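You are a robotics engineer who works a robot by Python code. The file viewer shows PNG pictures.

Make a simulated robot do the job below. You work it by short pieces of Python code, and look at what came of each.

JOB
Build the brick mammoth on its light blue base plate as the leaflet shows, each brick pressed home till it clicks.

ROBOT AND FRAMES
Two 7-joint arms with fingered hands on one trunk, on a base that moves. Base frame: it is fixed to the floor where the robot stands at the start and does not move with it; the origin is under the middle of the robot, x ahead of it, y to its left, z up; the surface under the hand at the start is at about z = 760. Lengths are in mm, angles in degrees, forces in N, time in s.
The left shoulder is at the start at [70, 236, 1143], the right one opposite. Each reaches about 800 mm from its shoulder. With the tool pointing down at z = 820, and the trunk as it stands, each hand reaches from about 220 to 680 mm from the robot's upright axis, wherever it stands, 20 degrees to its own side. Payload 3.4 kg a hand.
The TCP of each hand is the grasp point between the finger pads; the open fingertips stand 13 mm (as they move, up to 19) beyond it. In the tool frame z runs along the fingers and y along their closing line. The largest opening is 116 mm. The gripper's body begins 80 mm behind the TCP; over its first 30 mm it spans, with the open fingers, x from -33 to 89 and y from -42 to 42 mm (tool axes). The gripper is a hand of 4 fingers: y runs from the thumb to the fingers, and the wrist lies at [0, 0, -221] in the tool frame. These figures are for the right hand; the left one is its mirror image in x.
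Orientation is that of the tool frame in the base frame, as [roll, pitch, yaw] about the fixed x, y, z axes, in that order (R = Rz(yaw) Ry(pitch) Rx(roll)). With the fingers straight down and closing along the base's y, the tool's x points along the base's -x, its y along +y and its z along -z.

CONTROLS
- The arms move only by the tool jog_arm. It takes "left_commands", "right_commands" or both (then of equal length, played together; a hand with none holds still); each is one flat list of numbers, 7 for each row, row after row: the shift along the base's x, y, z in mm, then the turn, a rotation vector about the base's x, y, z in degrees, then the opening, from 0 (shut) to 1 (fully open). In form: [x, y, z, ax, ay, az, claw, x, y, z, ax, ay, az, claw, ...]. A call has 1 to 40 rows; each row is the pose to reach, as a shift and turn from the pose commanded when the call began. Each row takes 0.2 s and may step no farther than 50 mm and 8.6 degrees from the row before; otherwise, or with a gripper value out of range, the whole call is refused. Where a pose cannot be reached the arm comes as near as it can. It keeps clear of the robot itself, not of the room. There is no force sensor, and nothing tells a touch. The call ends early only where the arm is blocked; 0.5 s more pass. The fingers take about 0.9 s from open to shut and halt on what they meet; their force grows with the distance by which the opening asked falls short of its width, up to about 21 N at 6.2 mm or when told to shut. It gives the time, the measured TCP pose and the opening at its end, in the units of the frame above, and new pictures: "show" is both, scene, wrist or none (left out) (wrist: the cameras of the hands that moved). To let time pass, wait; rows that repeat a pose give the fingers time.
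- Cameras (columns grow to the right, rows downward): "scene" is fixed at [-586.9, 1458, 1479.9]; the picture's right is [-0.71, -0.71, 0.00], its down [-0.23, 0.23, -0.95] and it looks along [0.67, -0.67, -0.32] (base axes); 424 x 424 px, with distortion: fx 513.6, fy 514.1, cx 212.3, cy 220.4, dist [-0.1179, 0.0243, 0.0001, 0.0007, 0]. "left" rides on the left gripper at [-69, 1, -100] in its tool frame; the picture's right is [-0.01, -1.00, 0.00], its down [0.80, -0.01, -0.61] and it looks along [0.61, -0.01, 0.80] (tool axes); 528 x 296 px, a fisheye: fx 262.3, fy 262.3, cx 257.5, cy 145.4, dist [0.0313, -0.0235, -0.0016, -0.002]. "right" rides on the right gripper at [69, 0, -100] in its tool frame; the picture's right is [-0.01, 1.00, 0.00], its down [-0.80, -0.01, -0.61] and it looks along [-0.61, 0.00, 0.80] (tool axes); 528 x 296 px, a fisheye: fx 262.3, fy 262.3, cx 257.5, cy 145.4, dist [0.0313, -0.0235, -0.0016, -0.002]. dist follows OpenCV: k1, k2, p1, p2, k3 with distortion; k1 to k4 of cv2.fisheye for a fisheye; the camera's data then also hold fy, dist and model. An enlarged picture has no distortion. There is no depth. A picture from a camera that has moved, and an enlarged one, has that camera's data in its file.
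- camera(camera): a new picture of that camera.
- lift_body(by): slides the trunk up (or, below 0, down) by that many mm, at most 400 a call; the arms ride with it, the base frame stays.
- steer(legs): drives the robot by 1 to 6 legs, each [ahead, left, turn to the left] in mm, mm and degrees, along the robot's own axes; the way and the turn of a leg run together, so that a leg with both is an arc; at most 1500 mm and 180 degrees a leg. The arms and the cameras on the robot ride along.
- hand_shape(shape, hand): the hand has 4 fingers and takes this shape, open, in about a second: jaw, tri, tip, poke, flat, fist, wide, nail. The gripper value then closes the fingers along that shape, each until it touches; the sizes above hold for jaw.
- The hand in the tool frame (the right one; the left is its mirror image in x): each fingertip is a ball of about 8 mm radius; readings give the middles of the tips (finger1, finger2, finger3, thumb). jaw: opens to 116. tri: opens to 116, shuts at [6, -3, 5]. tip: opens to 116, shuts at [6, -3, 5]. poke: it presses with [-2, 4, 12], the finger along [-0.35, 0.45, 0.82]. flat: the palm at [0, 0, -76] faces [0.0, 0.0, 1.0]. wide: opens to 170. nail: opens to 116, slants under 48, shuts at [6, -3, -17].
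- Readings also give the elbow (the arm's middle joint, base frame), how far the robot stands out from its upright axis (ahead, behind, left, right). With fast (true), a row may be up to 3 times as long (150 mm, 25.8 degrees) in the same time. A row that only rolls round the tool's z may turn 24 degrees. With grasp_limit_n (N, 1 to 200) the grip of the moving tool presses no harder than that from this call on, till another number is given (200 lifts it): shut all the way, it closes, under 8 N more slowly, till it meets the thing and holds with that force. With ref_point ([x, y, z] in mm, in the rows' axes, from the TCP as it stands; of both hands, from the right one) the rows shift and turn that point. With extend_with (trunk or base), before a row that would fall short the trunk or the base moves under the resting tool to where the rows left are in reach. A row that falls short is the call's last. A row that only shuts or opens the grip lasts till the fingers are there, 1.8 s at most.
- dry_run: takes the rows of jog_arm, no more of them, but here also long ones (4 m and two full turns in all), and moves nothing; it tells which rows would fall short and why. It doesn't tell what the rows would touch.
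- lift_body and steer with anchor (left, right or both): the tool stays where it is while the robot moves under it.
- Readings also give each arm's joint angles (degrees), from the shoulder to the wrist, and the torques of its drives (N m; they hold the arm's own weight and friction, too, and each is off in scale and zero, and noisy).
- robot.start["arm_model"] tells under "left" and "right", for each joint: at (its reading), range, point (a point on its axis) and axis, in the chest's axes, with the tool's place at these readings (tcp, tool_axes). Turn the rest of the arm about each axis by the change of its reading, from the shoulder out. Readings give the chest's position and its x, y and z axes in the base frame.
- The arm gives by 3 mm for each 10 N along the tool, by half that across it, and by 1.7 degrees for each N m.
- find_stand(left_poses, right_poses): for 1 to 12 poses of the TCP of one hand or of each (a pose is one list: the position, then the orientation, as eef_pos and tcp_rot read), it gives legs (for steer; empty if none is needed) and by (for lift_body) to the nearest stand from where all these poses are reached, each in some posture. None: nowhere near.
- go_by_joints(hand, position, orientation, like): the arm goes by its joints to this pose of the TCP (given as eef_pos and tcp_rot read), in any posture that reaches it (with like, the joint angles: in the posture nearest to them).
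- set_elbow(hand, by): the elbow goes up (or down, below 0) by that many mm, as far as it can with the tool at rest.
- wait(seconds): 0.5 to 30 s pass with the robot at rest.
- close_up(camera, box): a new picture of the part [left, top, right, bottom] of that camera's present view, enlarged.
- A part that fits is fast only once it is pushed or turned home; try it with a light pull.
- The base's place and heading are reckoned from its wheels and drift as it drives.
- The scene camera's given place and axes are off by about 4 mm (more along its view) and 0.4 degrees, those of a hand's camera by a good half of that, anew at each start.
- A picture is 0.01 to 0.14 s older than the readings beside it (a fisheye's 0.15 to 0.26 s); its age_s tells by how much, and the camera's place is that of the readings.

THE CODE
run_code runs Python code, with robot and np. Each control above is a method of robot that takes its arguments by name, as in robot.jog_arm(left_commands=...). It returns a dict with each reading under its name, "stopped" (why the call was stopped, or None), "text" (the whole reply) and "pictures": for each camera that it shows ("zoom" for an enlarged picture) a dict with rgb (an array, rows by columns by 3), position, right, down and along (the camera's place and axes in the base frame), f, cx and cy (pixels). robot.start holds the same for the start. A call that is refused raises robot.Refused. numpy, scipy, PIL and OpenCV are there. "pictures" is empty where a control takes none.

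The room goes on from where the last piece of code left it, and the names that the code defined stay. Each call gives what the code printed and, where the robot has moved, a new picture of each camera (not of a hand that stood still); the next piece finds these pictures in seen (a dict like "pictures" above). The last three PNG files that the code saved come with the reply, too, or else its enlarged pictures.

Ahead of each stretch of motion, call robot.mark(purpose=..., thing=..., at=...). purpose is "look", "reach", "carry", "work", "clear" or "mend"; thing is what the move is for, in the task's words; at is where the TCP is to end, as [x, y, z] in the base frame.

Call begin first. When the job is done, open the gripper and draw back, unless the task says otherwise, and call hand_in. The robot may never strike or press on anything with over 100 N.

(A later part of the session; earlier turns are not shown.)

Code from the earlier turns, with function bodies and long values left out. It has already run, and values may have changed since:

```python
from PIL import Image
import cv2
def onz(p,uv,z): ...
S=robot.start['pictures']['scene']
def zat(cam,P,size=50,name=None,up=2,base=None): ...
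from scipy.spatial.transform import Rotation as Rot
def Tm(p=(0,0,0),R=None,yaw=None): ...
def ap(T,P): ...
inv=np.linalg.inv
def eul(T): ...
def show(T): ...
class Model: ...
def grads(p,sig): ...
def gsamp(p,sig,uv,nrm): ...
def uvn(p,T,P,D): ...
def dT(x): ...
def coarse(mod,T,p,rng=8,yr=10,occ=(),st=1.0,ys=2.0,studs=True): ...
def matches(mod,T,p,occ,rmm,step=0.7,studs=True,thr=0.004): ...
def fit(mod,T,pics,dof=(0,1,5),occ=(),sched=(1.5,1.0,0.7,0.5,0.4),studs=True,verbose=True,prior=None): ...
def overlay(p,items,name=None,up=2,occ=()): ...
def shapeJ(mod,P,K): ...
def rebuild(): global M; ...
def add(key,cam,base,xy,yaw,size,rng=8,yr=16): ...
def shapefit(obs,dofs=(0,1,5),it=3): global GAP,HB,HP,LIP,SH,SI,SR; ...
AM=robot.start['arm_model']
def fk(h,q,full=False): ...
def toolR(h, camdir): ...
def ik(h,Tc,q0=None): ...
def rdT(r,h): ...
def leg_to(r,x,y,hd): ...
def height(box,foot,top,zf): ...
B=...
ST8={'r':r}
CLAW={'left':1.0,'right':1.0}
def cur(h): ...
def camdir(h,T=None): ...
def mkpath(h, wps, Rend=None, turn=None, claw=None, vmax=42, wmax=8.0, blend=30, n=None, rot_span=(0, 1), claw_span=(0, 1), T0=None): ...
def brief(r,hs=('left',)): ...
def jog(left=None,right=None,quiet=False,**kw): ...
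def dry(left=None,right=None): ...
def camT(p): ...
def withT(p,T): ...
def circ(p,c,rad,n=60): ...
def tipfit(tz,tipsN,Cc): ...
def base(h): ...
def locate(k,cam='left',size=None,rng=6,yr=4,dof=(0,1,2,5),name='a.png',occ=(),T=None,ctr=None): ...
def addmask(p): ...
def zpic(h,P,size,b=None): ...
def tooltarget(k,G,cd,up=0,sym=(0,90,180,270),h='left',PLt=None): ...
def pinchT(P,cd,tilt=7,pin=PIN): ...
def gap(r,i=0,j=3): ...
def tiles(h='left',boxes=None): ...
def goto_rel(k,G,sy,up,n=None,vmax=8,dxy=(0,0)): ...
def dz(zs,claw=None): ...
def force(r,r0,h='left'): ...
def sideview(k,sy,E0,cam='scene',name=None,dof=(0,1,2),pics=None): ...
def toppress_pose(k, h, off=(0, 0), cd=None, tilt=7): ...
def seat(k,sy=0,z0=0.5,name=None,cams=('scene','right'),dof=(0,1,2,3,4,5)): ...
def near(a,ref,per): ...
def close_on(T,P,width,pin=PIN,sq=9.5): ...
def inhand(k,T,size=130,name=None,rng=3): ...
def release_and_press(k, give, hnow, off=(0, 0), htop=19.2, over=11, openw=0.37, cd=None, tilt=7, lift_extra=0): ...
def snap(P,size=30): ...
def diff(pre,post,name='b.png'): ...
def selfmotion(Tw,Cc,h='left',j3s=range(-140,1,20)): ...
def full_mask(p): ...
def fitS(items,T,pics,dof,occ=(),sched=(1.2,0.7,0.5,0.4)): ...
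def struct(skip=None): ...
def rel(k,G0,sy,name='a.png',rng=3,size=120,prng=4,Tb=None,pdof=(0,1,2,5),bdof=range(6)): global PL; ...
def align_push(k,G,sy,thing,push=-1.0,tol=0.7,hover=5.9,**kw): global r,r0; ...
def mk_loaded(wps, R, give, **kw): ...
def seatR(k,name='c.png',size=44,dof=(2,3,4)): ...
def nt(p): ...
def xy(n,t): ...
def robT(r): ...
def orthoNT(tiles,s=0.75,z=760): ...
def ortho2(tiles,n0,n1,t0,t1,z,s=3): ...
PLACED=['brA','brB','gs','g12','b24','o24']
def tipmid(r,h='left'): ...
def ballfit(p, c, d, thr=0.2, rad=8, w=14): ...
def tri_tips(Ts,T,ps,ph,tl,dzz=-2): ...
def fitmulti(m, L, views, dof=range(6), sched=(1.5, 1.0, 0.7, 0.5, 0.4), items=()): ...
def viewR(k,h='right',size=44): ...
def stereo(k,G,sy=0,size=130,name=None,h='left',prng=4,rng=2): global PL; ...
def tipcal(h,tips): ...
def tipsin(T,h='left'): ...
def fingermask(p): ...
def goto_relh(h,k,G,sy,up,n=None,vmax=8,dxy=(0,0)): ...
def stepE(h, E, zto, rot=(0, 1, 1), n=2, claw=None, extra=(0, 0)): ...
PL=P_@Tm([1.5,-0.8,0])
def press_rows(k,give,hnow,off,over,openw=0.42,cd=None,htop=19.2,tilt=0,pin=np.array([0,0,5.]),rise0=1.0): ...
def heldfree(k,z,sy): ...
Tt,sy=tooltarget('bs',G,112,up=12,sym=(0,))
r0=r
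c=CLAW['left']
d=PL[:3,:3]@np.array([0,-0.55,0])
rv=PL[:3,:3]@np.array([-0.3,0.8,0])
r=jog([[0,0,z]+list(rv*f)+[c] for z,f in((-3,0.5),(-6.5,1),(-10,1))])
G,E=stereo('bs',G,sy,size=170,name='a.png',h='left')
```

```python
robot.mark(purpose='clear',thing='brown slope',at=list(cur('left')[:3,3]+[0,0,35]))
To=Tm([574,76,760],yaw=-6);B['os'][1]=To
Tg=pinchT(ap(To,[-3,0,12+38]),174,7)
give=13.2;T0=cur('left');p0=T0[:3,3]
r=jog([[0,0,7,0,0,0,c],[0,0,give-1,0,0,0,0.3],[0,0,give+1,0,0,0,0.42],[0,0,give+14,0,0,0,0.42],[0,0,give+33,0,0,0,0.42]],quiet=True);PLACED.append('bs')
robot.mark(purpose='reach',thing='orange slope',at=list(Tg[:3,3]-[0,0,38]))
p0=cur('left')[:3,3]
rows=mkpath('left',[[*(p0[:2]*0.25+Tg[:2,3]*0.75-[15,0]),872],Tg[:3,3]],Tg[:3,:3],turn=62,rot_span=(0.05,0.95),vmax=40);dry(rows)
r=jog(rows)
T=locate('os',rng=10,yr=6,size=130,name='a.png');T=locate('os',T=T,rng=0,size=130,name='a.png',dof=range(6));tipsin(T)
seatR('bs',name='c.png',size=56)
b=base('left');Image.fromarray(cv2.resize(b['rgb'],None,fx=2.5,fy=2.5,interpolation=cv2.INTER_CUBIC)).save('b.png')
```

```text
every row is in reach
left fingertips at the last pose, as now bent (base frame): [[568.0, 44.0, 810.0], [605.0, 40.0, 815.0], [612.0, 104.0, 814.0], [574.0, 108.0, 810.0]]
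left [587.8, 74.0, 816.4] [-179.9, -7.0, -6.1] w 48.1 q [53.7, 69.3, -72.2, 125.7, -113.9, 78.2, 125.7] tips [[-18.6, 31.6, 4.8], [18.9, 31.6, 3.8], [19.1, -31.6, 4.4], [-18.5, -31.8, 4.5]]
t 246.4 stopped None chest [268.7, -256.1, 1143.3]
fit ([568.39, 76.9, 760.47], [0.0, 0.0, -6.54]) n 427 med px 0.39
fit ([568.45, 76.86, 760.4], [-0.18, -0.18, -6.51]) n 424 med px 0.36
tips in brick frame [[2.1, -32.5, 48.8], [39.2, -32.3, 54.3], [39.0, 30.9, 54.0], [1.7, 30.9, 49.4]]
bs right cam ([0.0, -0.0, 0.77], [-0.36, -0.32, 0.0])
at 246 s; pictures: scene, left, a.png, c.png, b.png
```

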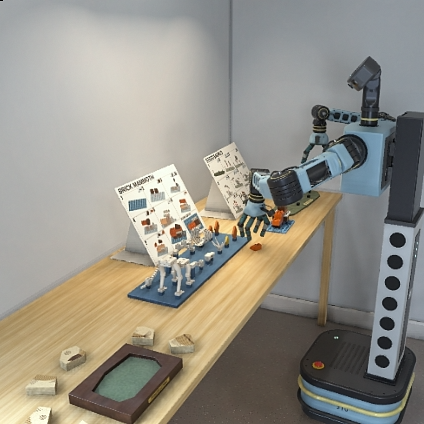

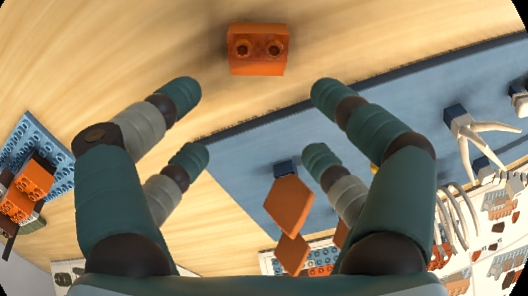

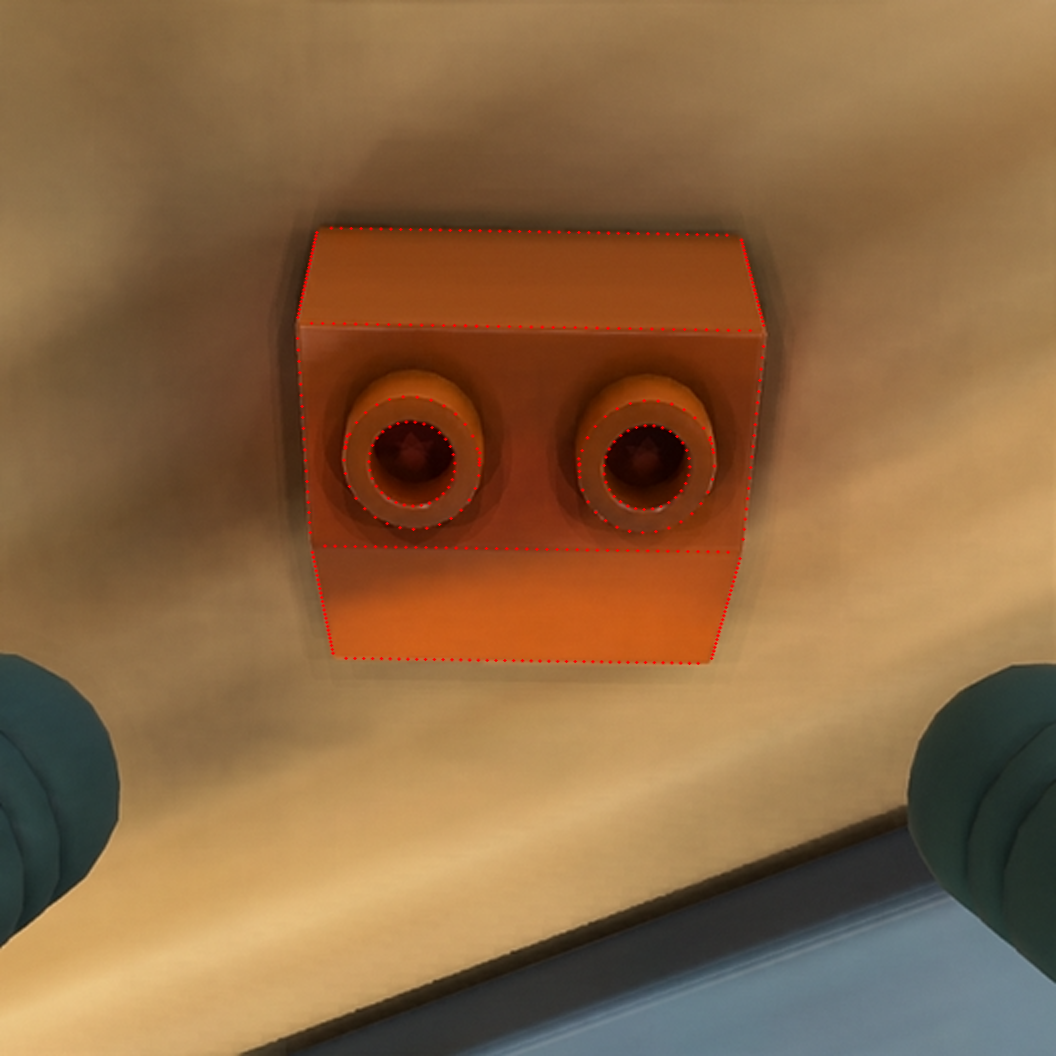

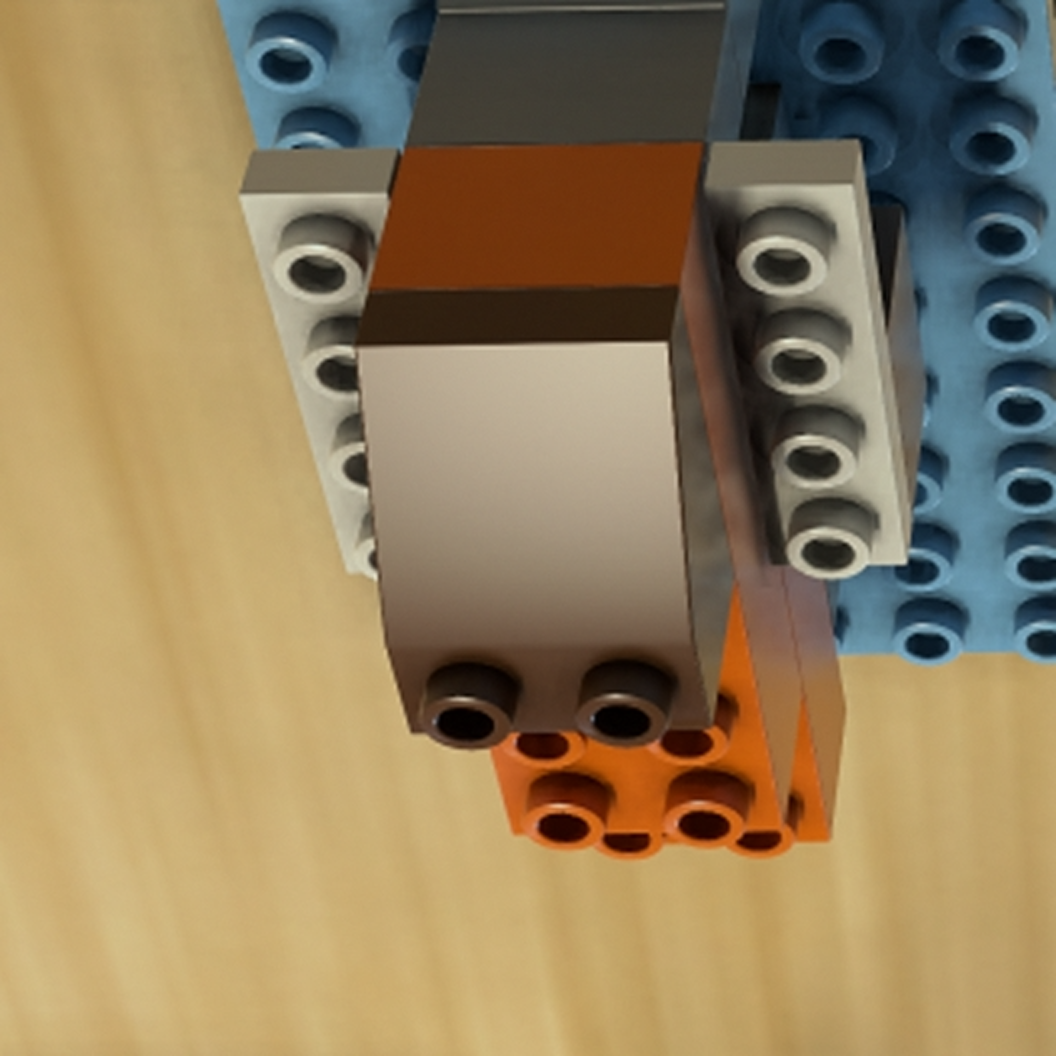

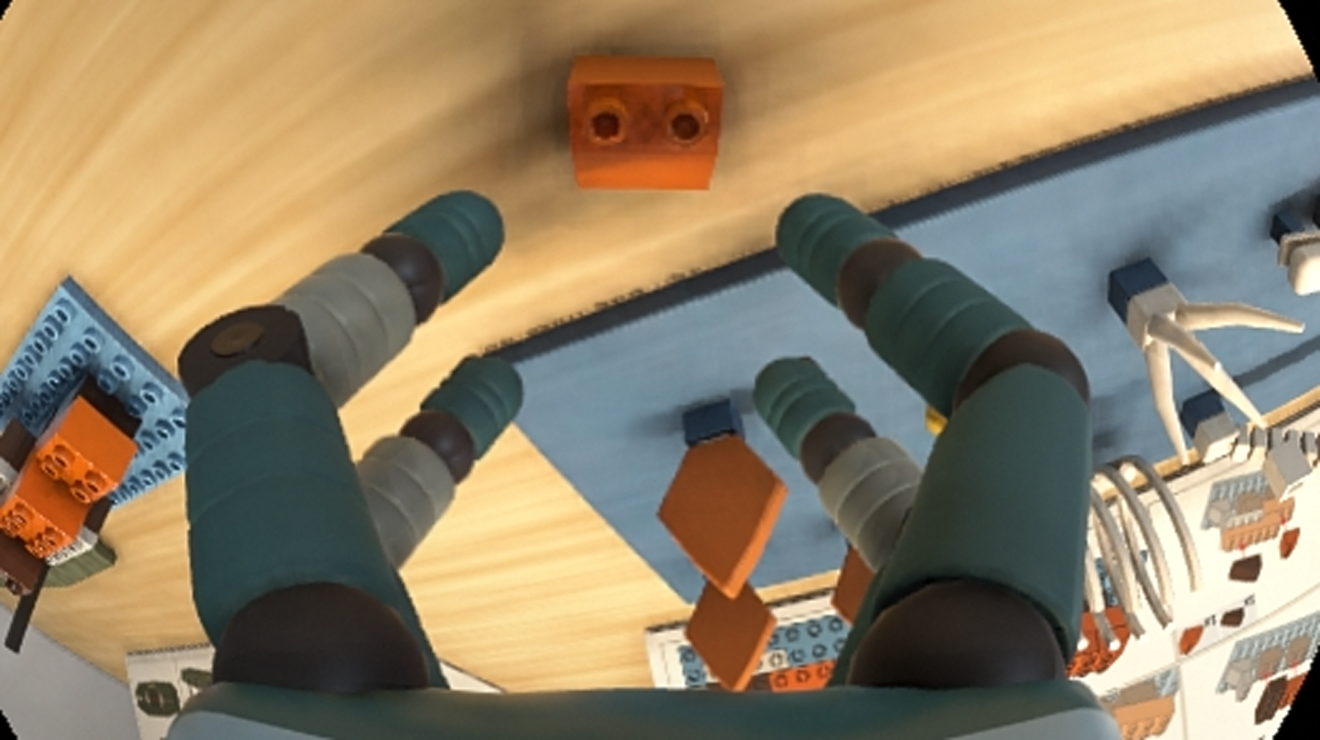

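```python
B['os'][1]=T
for uv in[(870,215),(780,248),(600,310),(500,348)]:print('edge',np.round(ap(inv(T),onz(b,np.array(uv)/2.5,760.3)[0]),1))
e1=onz(b,np.array([700,280])/2.5,760.3)[0]
for hz in(6,8,10,12):print(hz,np.round(ap(inv(T),onz(b,np.array([700,300])/2.5,760.3+hz)[0]),1))
print('post',np.round(ap(inv(T),onz(b,np.array([710,405])/2.5,770)[0]),1))
Tg=pinchT(ap(T,[-3,0,12]),eul(T)[2]+180,7)
for nm,pt in[('far tip',[19,-30,5]),('far knuckle',[19,-50,-38]),('body',[33,-42,-85])]:print(nm,np.round(ap(inv(T)@Tg,pt),1))
ps=zat('scene',T[:3,3]+[30,0,40],60,'b.png',base=S)
```

```text
edge [24.5 61.   0. ]
edge [36.6 37.7 -0.1]
edge [ 59.7 -11.7  -0.3]
edge [ 75.3 -43.4  -0.5]
6 [50.7 16.3  5.8]
8 [49.1 16.1  7.8]
10 [47.5 15.8  9.8]
12 [45.9 15.5 11.8]
post [89.7 22.3  9.4]
far tip [34.8 30.  16.1]
far knuckle [29.7 49.9 58.9]
body [ 38.   41.7 107.2]
at 246 s; pictures: b.png
```

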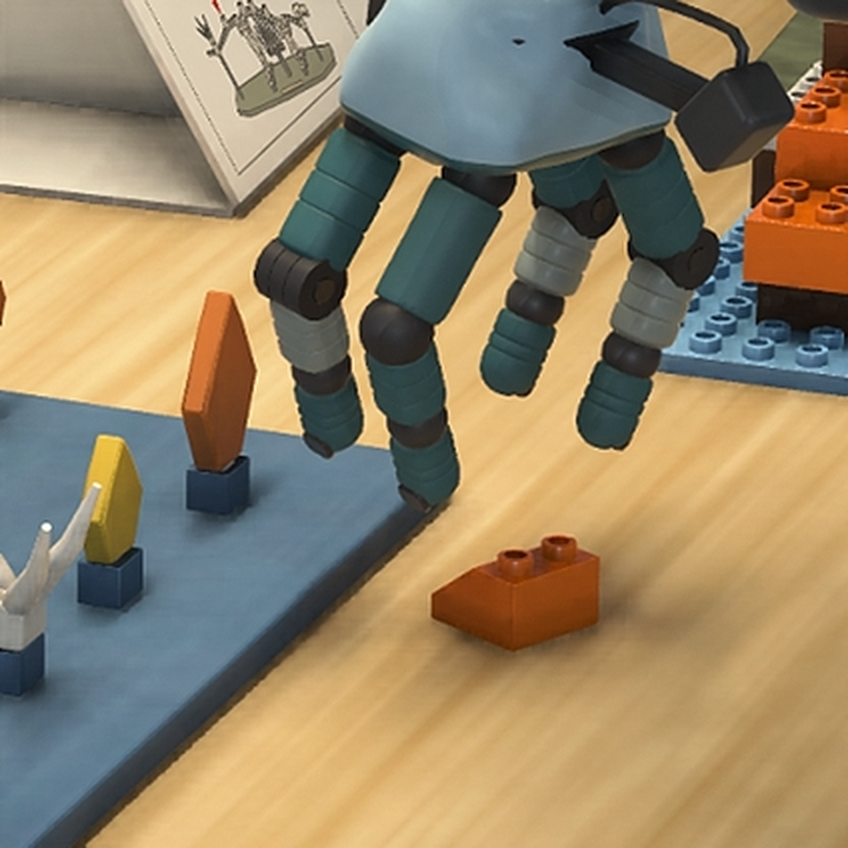

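```python
Tg=pinchT(ap(T,[-2.5,0,15]),eul(T)[2]+180,13)
robot.mark(purpose='reach',thing='orange slope',at=list(Tg[:3,3]))
r=jog(mkpath('left',[Tg[:3,3]+[0,0,14],Tg[:3,3]],Tg[:3,:3],claw=0.39,n=5,rot_span=(0,0.7)))
T=locate('os',T=T,rng=3,yr=2,size=150,name='a.png',dof=range(6));tipsin(T)
```

```text
left [585.5, 73.6, 785.0] [179.6, -13.1, -6.4] w 45.3 q [47.9, 73.0, -74.5, 127.5, -122.8, 66.8, 127.2] tips [[-18.6, 30.6, 4.3], [18.4, 31.0, 5.5], [18.3, -31.5, 4.8], [-19.4, -30.9, 4.8]]
t 247.8 stopped None chest [268.6, -256.1, 1143.3]
fit ([570.3, 75.8, 758.77], [-0.38, -0.39, -6.58]) n 435 med px 0.36
tips in brick frame [[-1.6, -31.2, 17.8], [34.7, -31.6, 24.8], [34.4, 30.9, 25.5], [-2.4, 30.3, 17.2]]
at 248 s; pictures: scene, left, a.png
```

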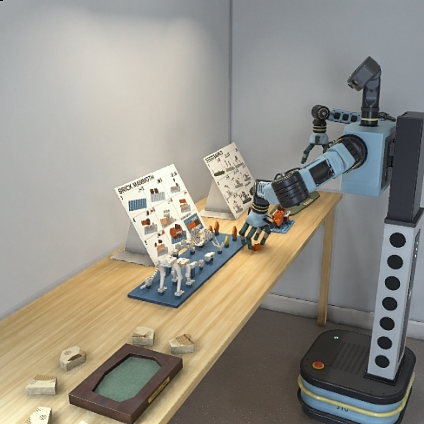

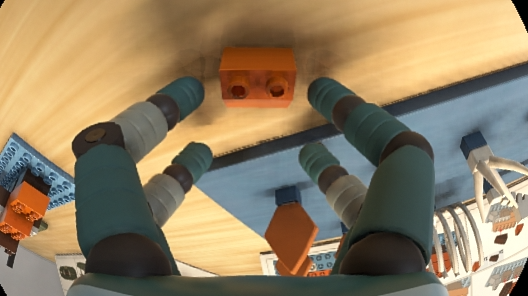

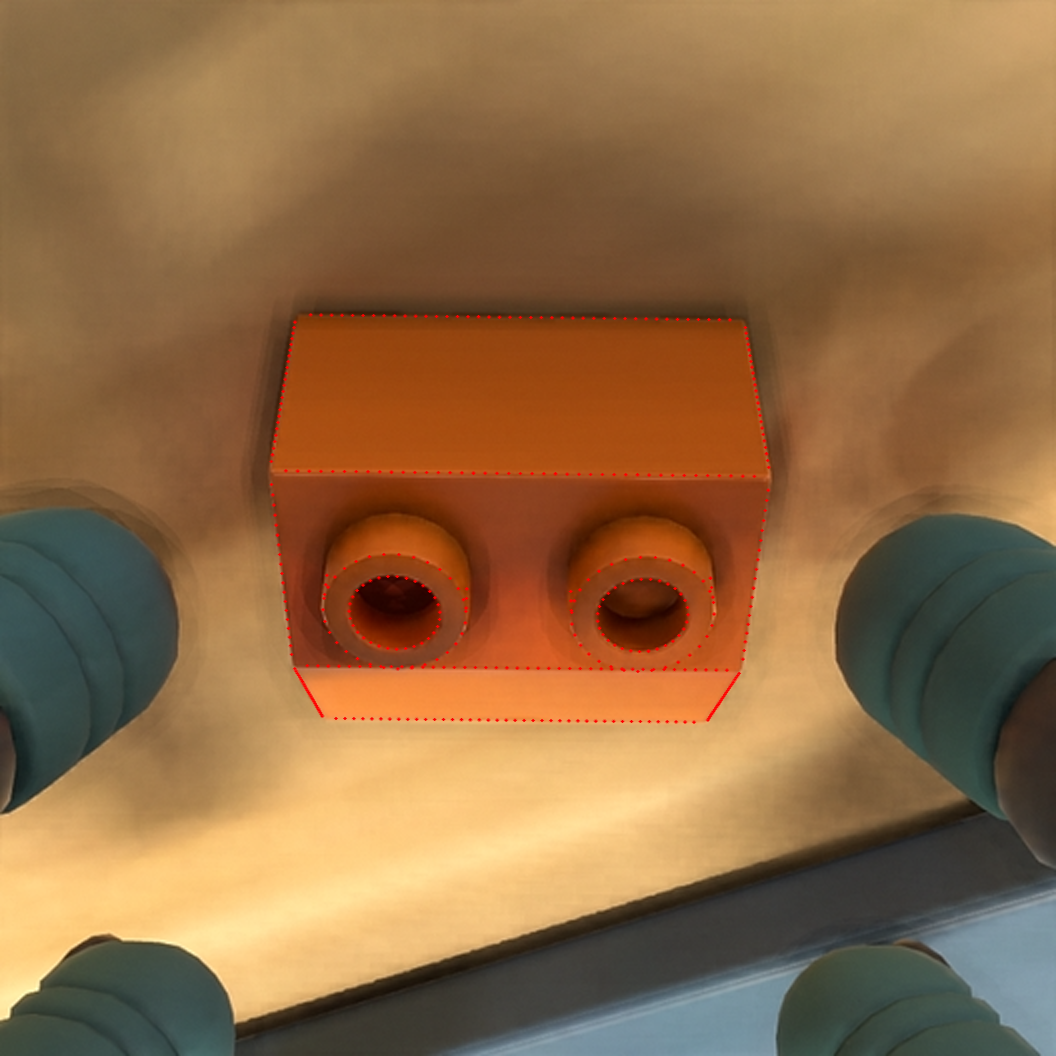

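```python
r=close_on(T,[-2.0,0,13.3],31.6)
T1=locate('os',T=T,rng=2,yr=3,size=150,name=None,dof=range(6));tipsin(T1);G0=inv(cur('left'))@T1;print(show(G0))
robot.mark(purpose='carry',thing='orange slope',at=list(ap(PL,[-62,0,66])))
r=jog(dz([8,22,40]));G=inhand('os',cur('left')@G0,size=150,name='a.png',rng=2)
```

```text
left [584.2, 76.8, 780.0] [179.8, -13.1, -6.4] w 23.9 q [47.4, 72.9, -74.8, 127.0, -123.3, 66.1, 127.1] tips [[-18.7, 22.5, 4.4], [19.0, 6.2, -0.5], [18.8, -5.6, 0.2], [-18.1, -20.0, 3.8]]
t 249.8 stopped None chest [268.6, -256.1, 1143.3]
fit ([568.31, 77.87, 760.52], [0.97, -0.37, -6.28]) n 412 med px 0.32
tips in brick frame [[-1.3, -21.6, 11.4], [34.4, -5.2, 24.2], [34.4, 6.6, 23.2], [-0.7, 20.9, 11.3]]
([-19.91, 0.65, 15.37], [-178.8, -12.73, -0.16])
left [584.4, 77.0, 820.9] [179.8, -13.1, -6.4] w 23.5 q [50.7, 75.3, -71.0, 130.9, -117.4, 70.9, 126.4] tips [[-18.7, 22.5, 4.4], [19.1, 7.1, 0.5], [19.1, -6.6, 0.3], [-19.0, -21.5, 3.6]]
t 251.0 stopped None chest [268.6, -256.1, 1143.2]
fit ([568.97, 78.21, 800.57], [0.09, -0.38, -6.38]) n 398 med px 0.36
G ([-19.67, 0.46, 16.3], [-179.7, -12.72, -0.07])
tips in brick frame [[-1.7, -22.0, 11.9], [34.3, -6.6, 24.0], [34.3, 7.1, 24.1], [-2.1, 22.0, 12.4]]
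at 251 s; pictures: scene, left, a.png
```

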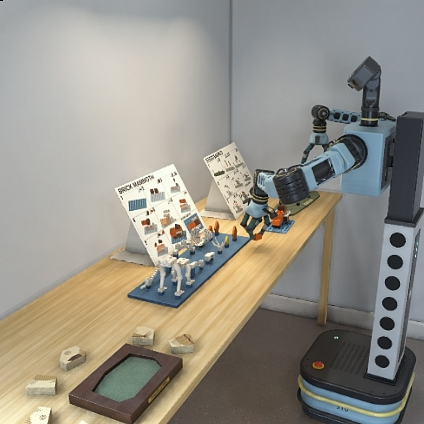

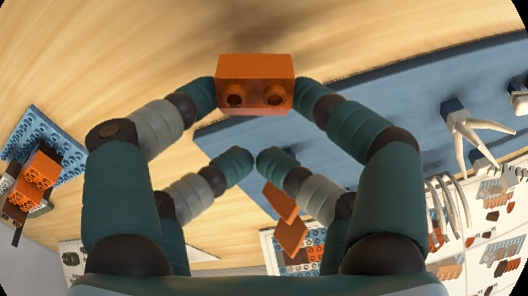

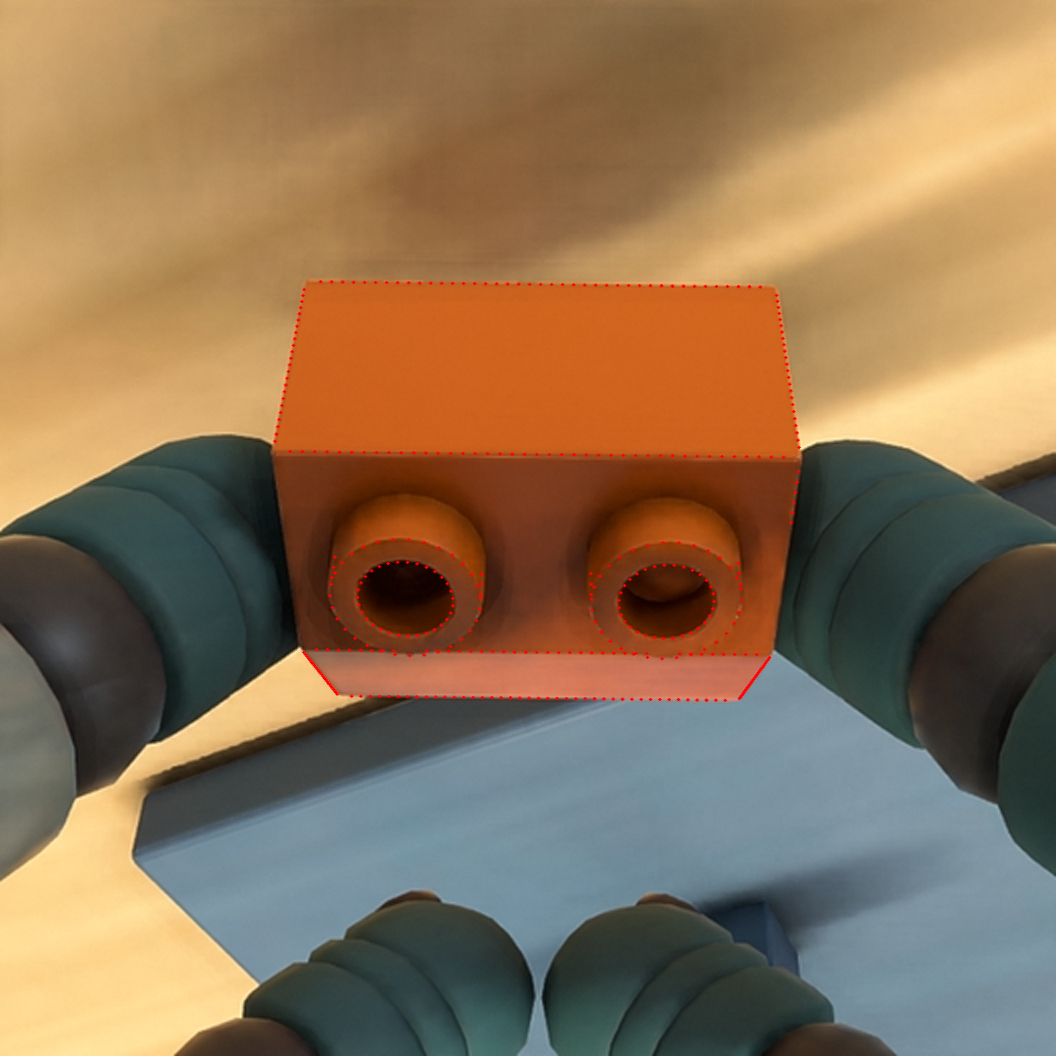

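```python
PLt=Tm(PL[:3,3],yaw=eul(PL)[2])
Tt,sy=tooltarget('os',G,-68,up=28,sym=(0,),PLt=PLt@Tm([-4,0,0]));p1=Tt[:3,3];p0=cur('left')[:3,3];print(show(Tt),camdir('left',Tt))
robot.mark(purpose='carry',thing='orange slope',at=list(p1-[0,0,28]))
rows=mkpath('left',[[p0[0],p0[1]-8,885],[p1[0]-8,p1[1]+20,892],p1],Tt[:3,:3],turn=-242,rot_span=(0.06,0.95),vmax=40,wmax=8.3);print(len(rows));t=dry(rows)
assert 'every row' in t
r=jog(rows)
G,E=stereo('os',G,sy,size=150,name='a.png',h='left',prng=6)
```

```text
([634.39, -124.42, 852.17], [179.71, -12.72, 111.81]) -68.1885531834832
37
left hand would fall short: row 26, 27, 28, 29, 30, 31, 32, 33, 34, 35, 36, 37 (row 26: joint 6, 7 at its end (1 is at the shoulder); short by 4.0 mm and 149.0 degrees; another posture of the arm reaches the last pose; with extend_with the robot looks for a place from which the rows are in reach)
left fingertips at the last pose, as now bent (base frame): [[662.0, -134.0, 844.0], [634.0, -106.0, 856.0], [621.0, -111.0, 856.0], [622.0, -149.0, 843.0]]
Traceback (most recent call last):
  File "code187", line 5, in <module>
    assert 'every row' in t
           ^^^^^^^^^^^^^^^^
AssertionError
at 251 s; pictures: scene
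```

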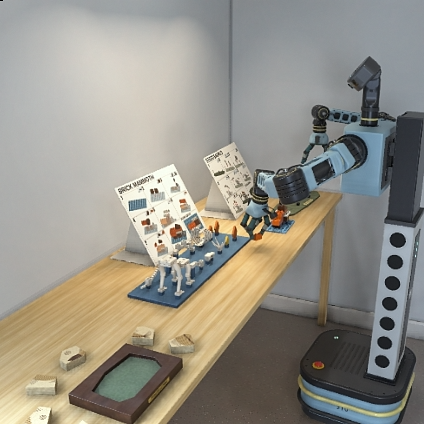

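```python
print(AM['left']['range']);r=ST8['r']
Tc=Tm(r['chest position'],R=np.array(r['chest axes']).T)
def track(rows,h='left',every=3):
    T0=cur(h);q=np.array(ST8['r'][h+'_joint angles']);off=inv(Tc@fk(h,q))@T0
    for i,w in enumerate(rows):
        Ti=Tm(T0[:3,3]+w[:3],R=Rot.from_rotvec(np.radians(w[3:6])).as_matrix()@T0[:3,:3])
        q,e,mg=ik(h,inv(Tc)@Ti@inv(off),q)
        if i%every==0 or i==len(rows)-1:print(i+1,np.round(Ti[:3,3]),round(camdir(h,Ti)),np.round(Ti[:3,2],2),np.round(q),round(e,1))
track(rows)
```

```text
[[-66.0, 170.0], [-23.0, 147.0], [-147.0, 147.0], [2.0, 144.0], [-164.0, 164.0], [-115.0, 115.0], [-172.0, 172.0]]
1 [584.  77. 822.] 174 [ 0.22 -0.03 -0.97] [  99.   74. -122.  131. -113.   60.  132.] 0.0
4 [584.  76. 831.] 170 [ 0.22 -0.04 -0.97] [ 105.   74. -127.  131. -110.   60.  127.] 0.0
7 [584.  73. 851.] 148 [ 0.19 -0.12 -0.97] [ 110.   76. -127.  130.  -99.   60.   98.] 0.0
10 [586.  64. 877.] 124 [ 0.12 -0.19 -0.97] [ 115.   74. -127.  127.  -87.   63.   69.] 0.0
13 [592.  39. 886.] 99 [ 0.03 -0.23 -0.97] [ 113.   67. -123.  123.  -79.   66.   45.] 0.0
16 [598.  12. 887.] 75 [-0.06 -0.22 -0.97] [ 101.   61. -109.  119.  -78.   73.   24.] 0.0
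19 [605. -15. 888.] 50 [-0.15 -0.17 -0.97] [ 91.  52. -98. 114. -79.  82.   5.] 0.0
22 [611. -42. 889.] 26 [-0.2  -0.1  -0.97] [ 86.  43. -92. 109. -81.  89. -13.] 0.0
25 [618. -69. 891.] 1 [-0.22 -0.   -0.97] [ 84.  34. -90. 105. -84.  95. -32.] 0.0
28 [624. -95. 888.] -23 [-0.2   0.09 -0.98] [ 88.  25. -95. 101. -84.  95. -52.] 0.0
31 [ 630. -114.  872.] -48 [-0.15  0.17 -0.98] [ 88.  19. -97.  99. -90.  95. -72.] 0.0
34 [ 633. -122.  857.] -67 [-0.08  0.2  -0.98] [ 87.  17. -99. 100. -94.  94. -87.] 0.0
37 [ 634. -124.  852.] -68 [-0.08  0.21 -0.98] [ 86.  16. -99.  99. -95.  93. -88.] 0.0
at 251 s; pictures: none, as the robot has not moved
```

```python
rows2=rows.copy()
for i in range(1,len(rows2)):
    v=rows2[i,3:6];n_=np.linalg.norm(v)
    if n_>90 and v@rows2[i-1,3:6]<0:rows2[i,3:6]=v/n_*(n_-360)
print(np.round(rows2[22:30,3:6],1));t=dry(rows2)
if 'every row' in t:
    r=jog(rows2)
    G,E=stereo('os',G,sy,size=150,name='a.png',h='left',prng=6)
```

```text
[[ 1.000e-01 -3.000e-01 -1.561e+02]
 [ 2.000e-01 -3.000e-01 -1.643e+02]
 [ 2.000e-01 -4.000e-01 -1.724e+02]
 [ 3.000e-01 -4.000e-01 -1.806e+02]
 [ 3.000e-01 -4.000e-01 -1.887e+02]
 [ 4.000e-01 -4.000e-01 -1.969e+02]
 [ 4.000e-01 -4.000e-01 -2.051e+02]
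 [ 5.000e-01 -4.000e-01 -2.132e+02]]
every row is in reach
left fingertips at the last pose, as now bent (base frame): [[662.0, -134.0, 844.0], [634.0, -106.0, 856.0], [621.0, -111.0, 856.0], [622.0, -149.0, 843.0]]
left [635.3, -125.2, 851.5] [179.7, -13.0, 111.8] w 23.6 q [80.8, 16.5, -93.9, 100.4, -99.8, 98.1, -87.8] tips [[-18.7, 22.5, 4.4], [19.4, 7.8, 1.4], [18.5, -8.3, 2.1], [-19.0, -21.5, 3.6]]
t 259.8 stopped None chest [270.2, -256.9, 1143.5]
own cam ([660.3, -187.57, 759.45], [0.17, 0.34, -68.33]) 1241 0.43
mono ([-3.91, 0.79, 26.69], [0.19, -0.09, 0.04])
other cam ([658.87, -184.38, 759.23], [0.26, 0.25, -68.17]) 6705 0.47
G ([-19.94, 0.65, 16.06], [179.98, -12.77, 0.0])
stereo: brick vs target ([-3.81, 0.78, 26.81], [0.14, -0.11, 0.06]) 708 0.36
at 260 s; pictures: scene, left, a.png
```

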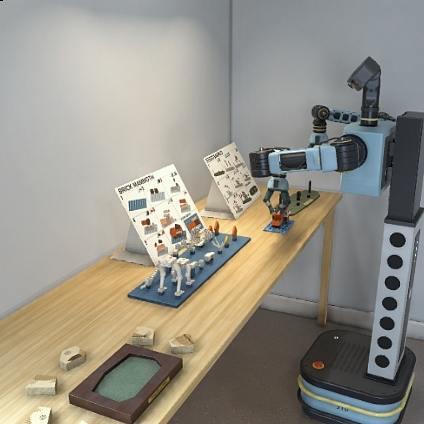

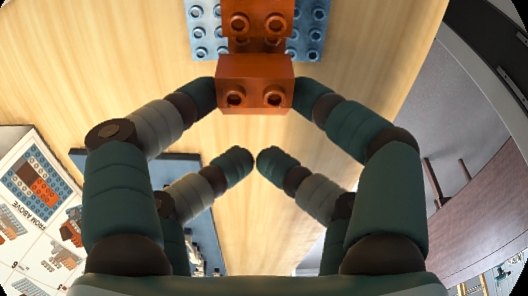

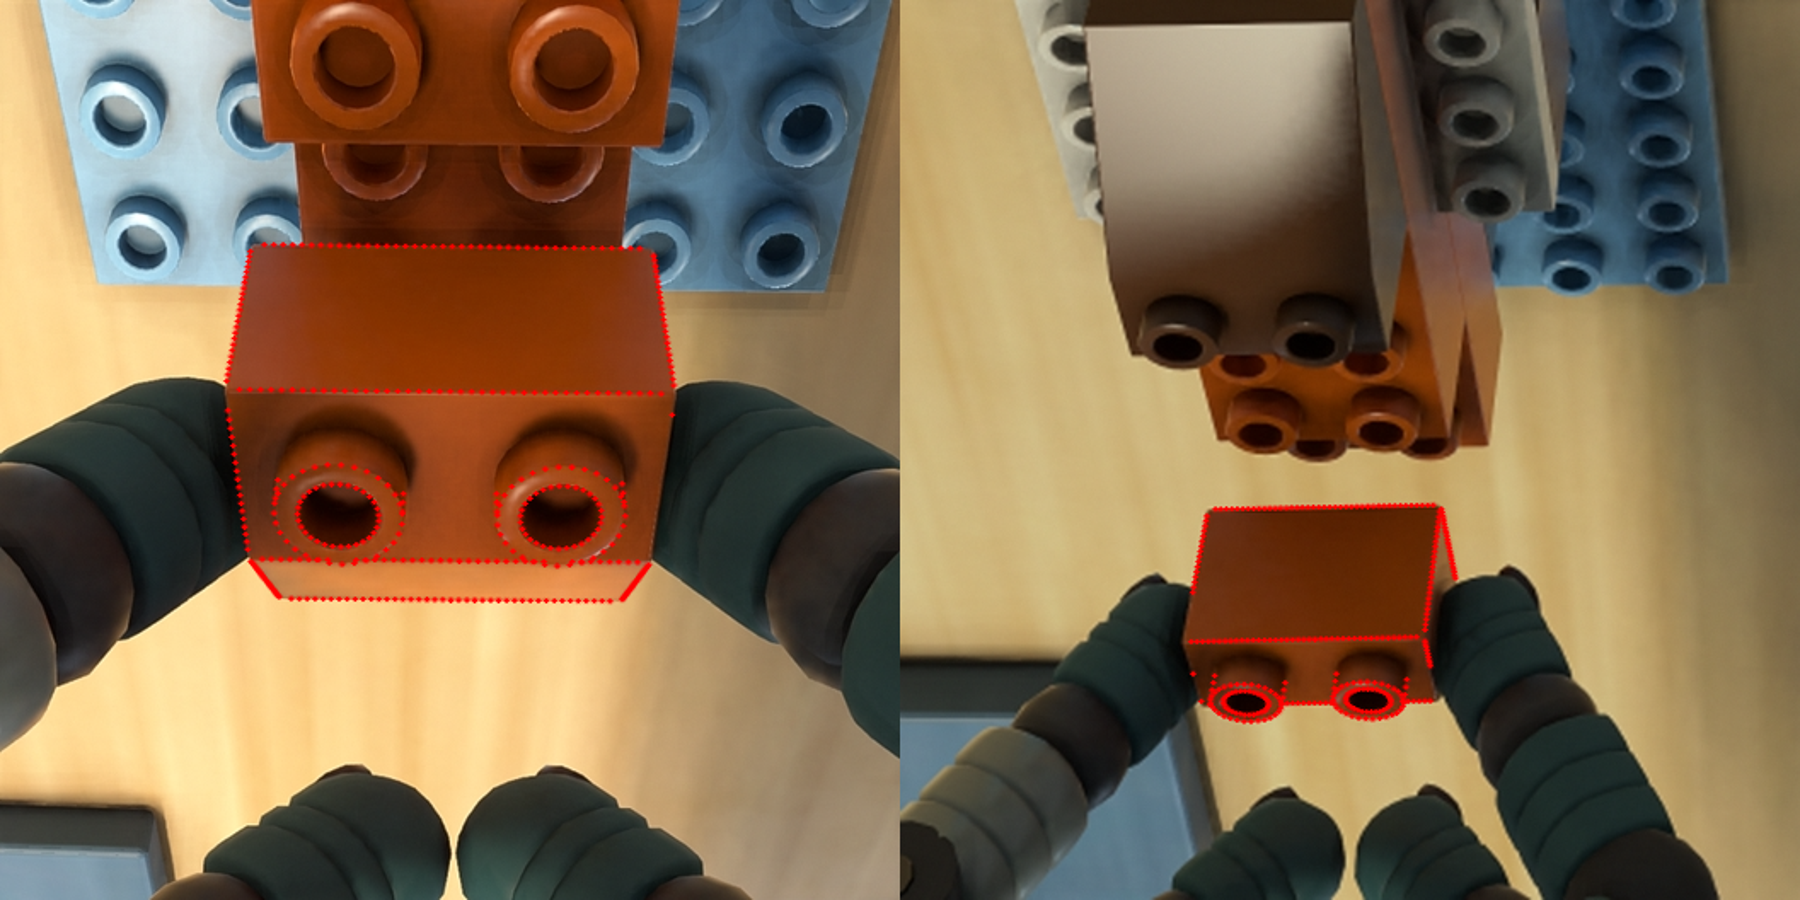

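```python
c=CLAW['left'];A=PL[:3,:3]
rows=[list(A@np.array(v))+[0,0,0,c] for v in([0.5,-0.4,-5],[1.0,-0.8,-12],[1.6,-0.8,-17.5],[2.6,-0.8,-20])]
r=jog(rows);r0=r
G,E=stereo('os',G,sy,size=150,name='a.png',h='left')
```

```text
left [635.9, -129.5, 831.8] [179.8, -13.0, 111.8] w 24.8 q [79.1, 15.5, -95.6, 99.0, -101.6, 96.2, -87.7] tips [[-18.7, 22.5, 4.4], [18.9, 9.6, 0.3], [18.8, -11.2, 1.1], [-19.0, -21.5, 3.6]]
t 261.2 stopped None chest [270.2, -257.0, 1143.5]
own cam ([661.46, -188.7, 759.32], [0.13, 0.3, -68.29]) 1249 0.48
mono ([-1.18, -1.07, 6.98], [0.59, 0.05, -0.11])
other cam ([658.75, -184.62, 759.39], [0.25, 0.24, -68.18]) 6654 0.4
G ([-19.92, 0.58, 16.14], [179.51, -12.73, 0.1])
stereo: brick vs target ([-0.94, -1.07, 7.23], [0.54, -0.03, -0.05]) 597 0.4
at 261 s; pictures: scene, left, a.png
```

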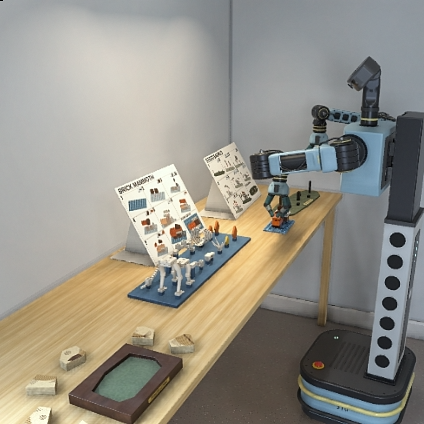

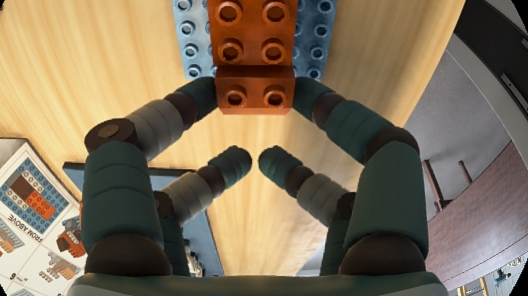

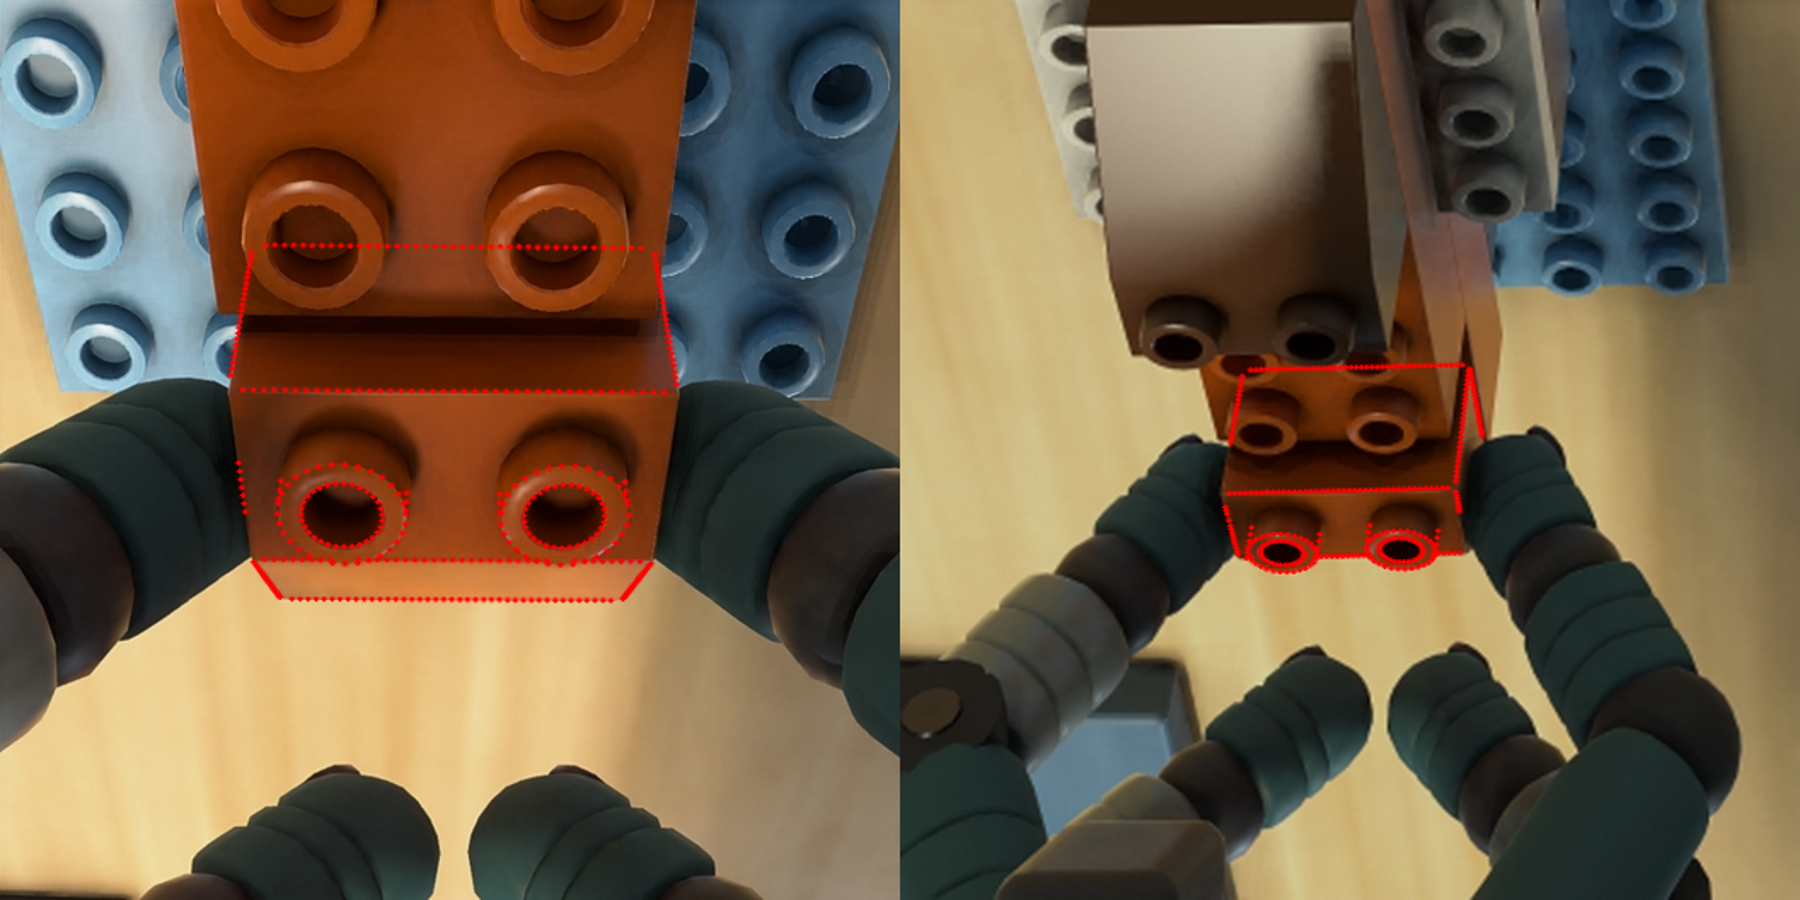

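```python
d=PL[:3,:3]@np.array([1.0,1.25,0])
r=jog([list(d+[0,0,-1.0])+[0,0,0,c],list(d+[0,0,-4.4])+[0,0,0,c]]);print(force(r,r0))
G,E=stereo('os',G,sy,size=150,name='a.png',h='left')
```

```text
left [637.0, -128.7, 829.1] [179.8, -12.9, 111.8] w 25.4 q [78.8, 15.3, -95.9, 98.3, -102.0, 95.8, -88.2] tips [[-18.7, 22.5, 4.4], [19.5, 12.0, 0.9], [19.0, -11.2, 2.7], [-19.0, -21.5, 3.6]]
t 262.2 stopped None chest [270.1, -257.0, 1143.5]
(array([-0.2, -0.2,  1.2]), 1.1)
own cam ([660.82, -187.53, 760.1], [0.11, 0.27, -68.48]) 1188 0.46
mono ([-0.17, 0.06, 3.77], [0.37, 0.32, 0.06])
other cam ([659.07, -184.1, 759.25], [0.24, 0.22, -68.4]) 6636 0.41
G ([-19.73, 0.4, 16.08], [179.75, -12.36, 0.14])
stereo: brick vs target ([-0.05, 0.05, 3.9], [0.3, 0.28, 0.1]) 580 0.39
at 262 s; pictures: scene, left, a.png
```

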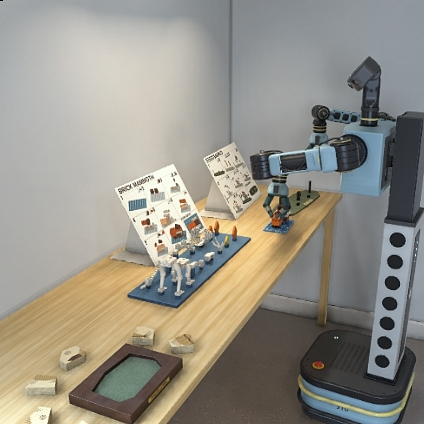

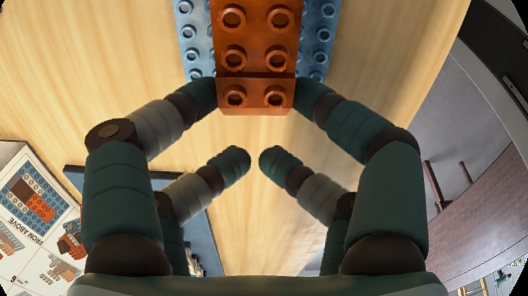

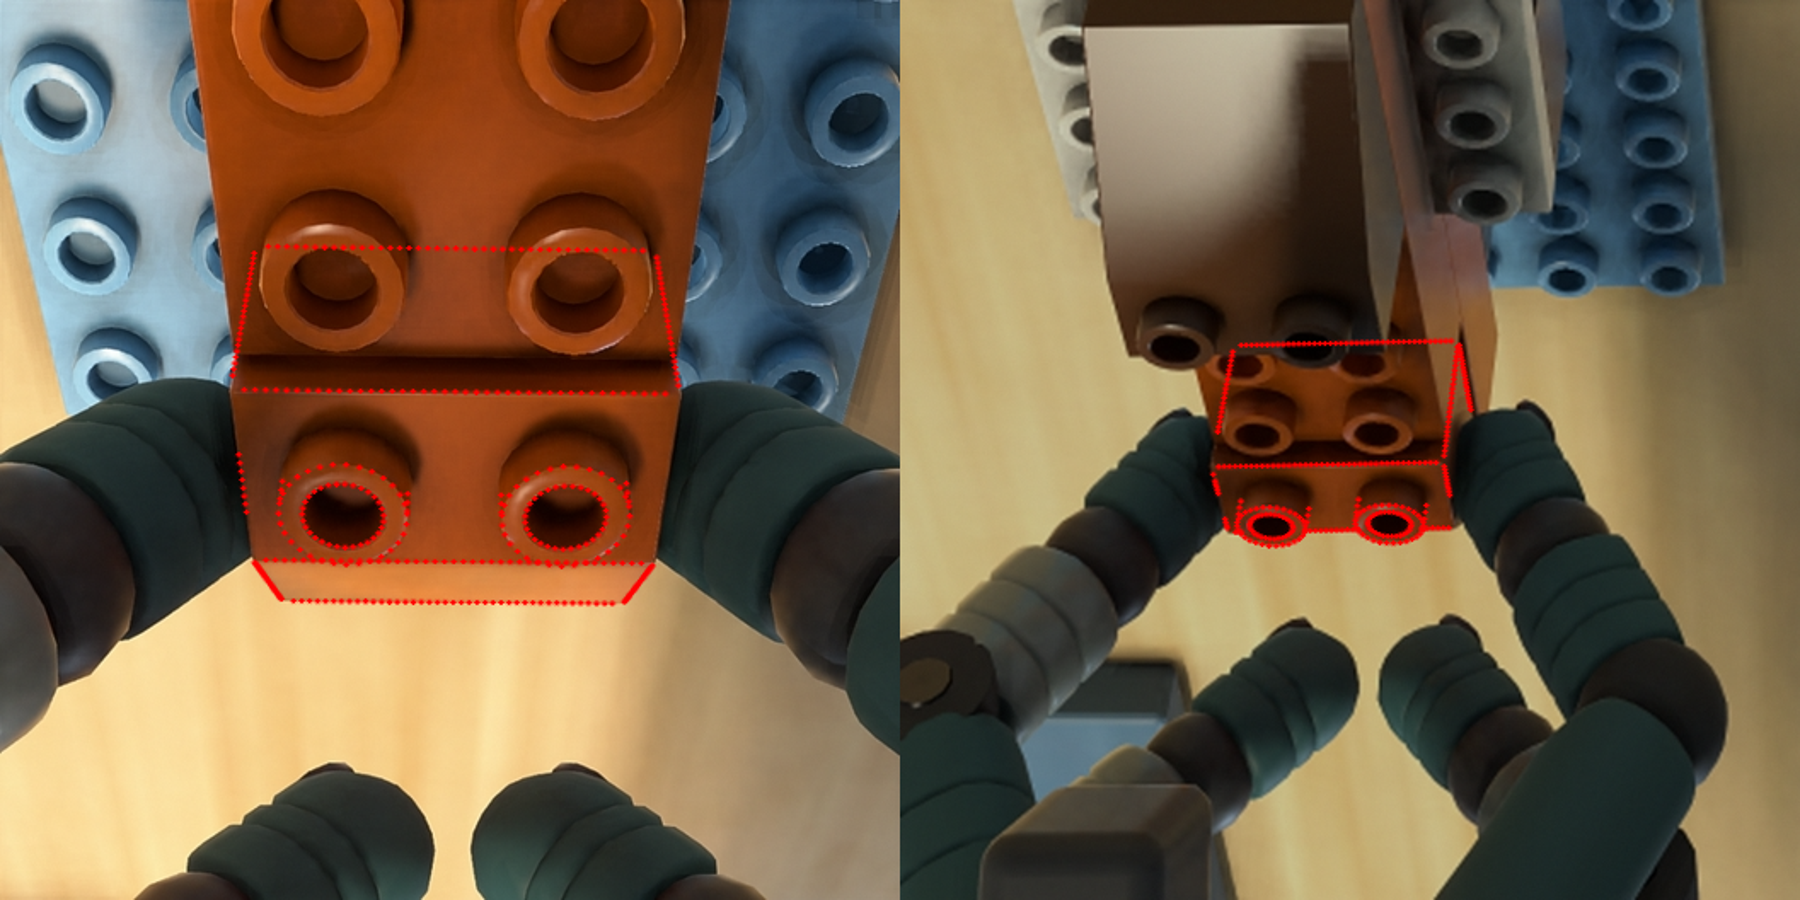

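```python
robot.mark(purpose='work',thing='orange slope',at=list(cur('left')[:3,3]-[0,0,3.3]))
r=jog(dz([-2,-4.5]));print(force(r,r0))
G,E=stereo('os',G,sy,size=150,name='a.png',h='left');tipsin(cur('left')@G)
```

```text
left [637.7, -130.2, 825.7] [179.6, -12.6, 112.0] w 24.6 q [78.6, 15.4, -96.0, 98.2, -102.3, 95.3, -88.3] tips [[-19.0, 21.7, 4.4], [19.3, 11.5, 1.7], [19.0, -11.2, 2.7], [-19.0, -20.9, 4.7]]
t 263.2 stopped None chest [268.7, -257.9, 1143.3]
(array([ 0.2, -0.7,  7.9]), 8.3)
own cam ([661.6, -188.84, 758.85], [0.19, 0.24, -68.32]) 1143 0.44
mono ([-0.23, 0.06, 3.06], [0.63, 1.52, -0.01])
other cam ([659.27, -184.02, 759.06], [0.25, 0.24, -68.37]) 6700 0.44
G ([-19.22, 0.26, 14.68], [179.58, -10.95, 0.21])
stereo: brick vs target ([0.03, 0.06, 3.33], [0.58, 1.42, 0.03]) 596 0.39
tips in brick frame [[-1.7, -21.5, 10.0], [35.4, -11.2, 20.0], [35.2, 11.5, 19.1], [-1.8, 21.1, 10.0]]
at 263 s; pictures: scene, a.png
```

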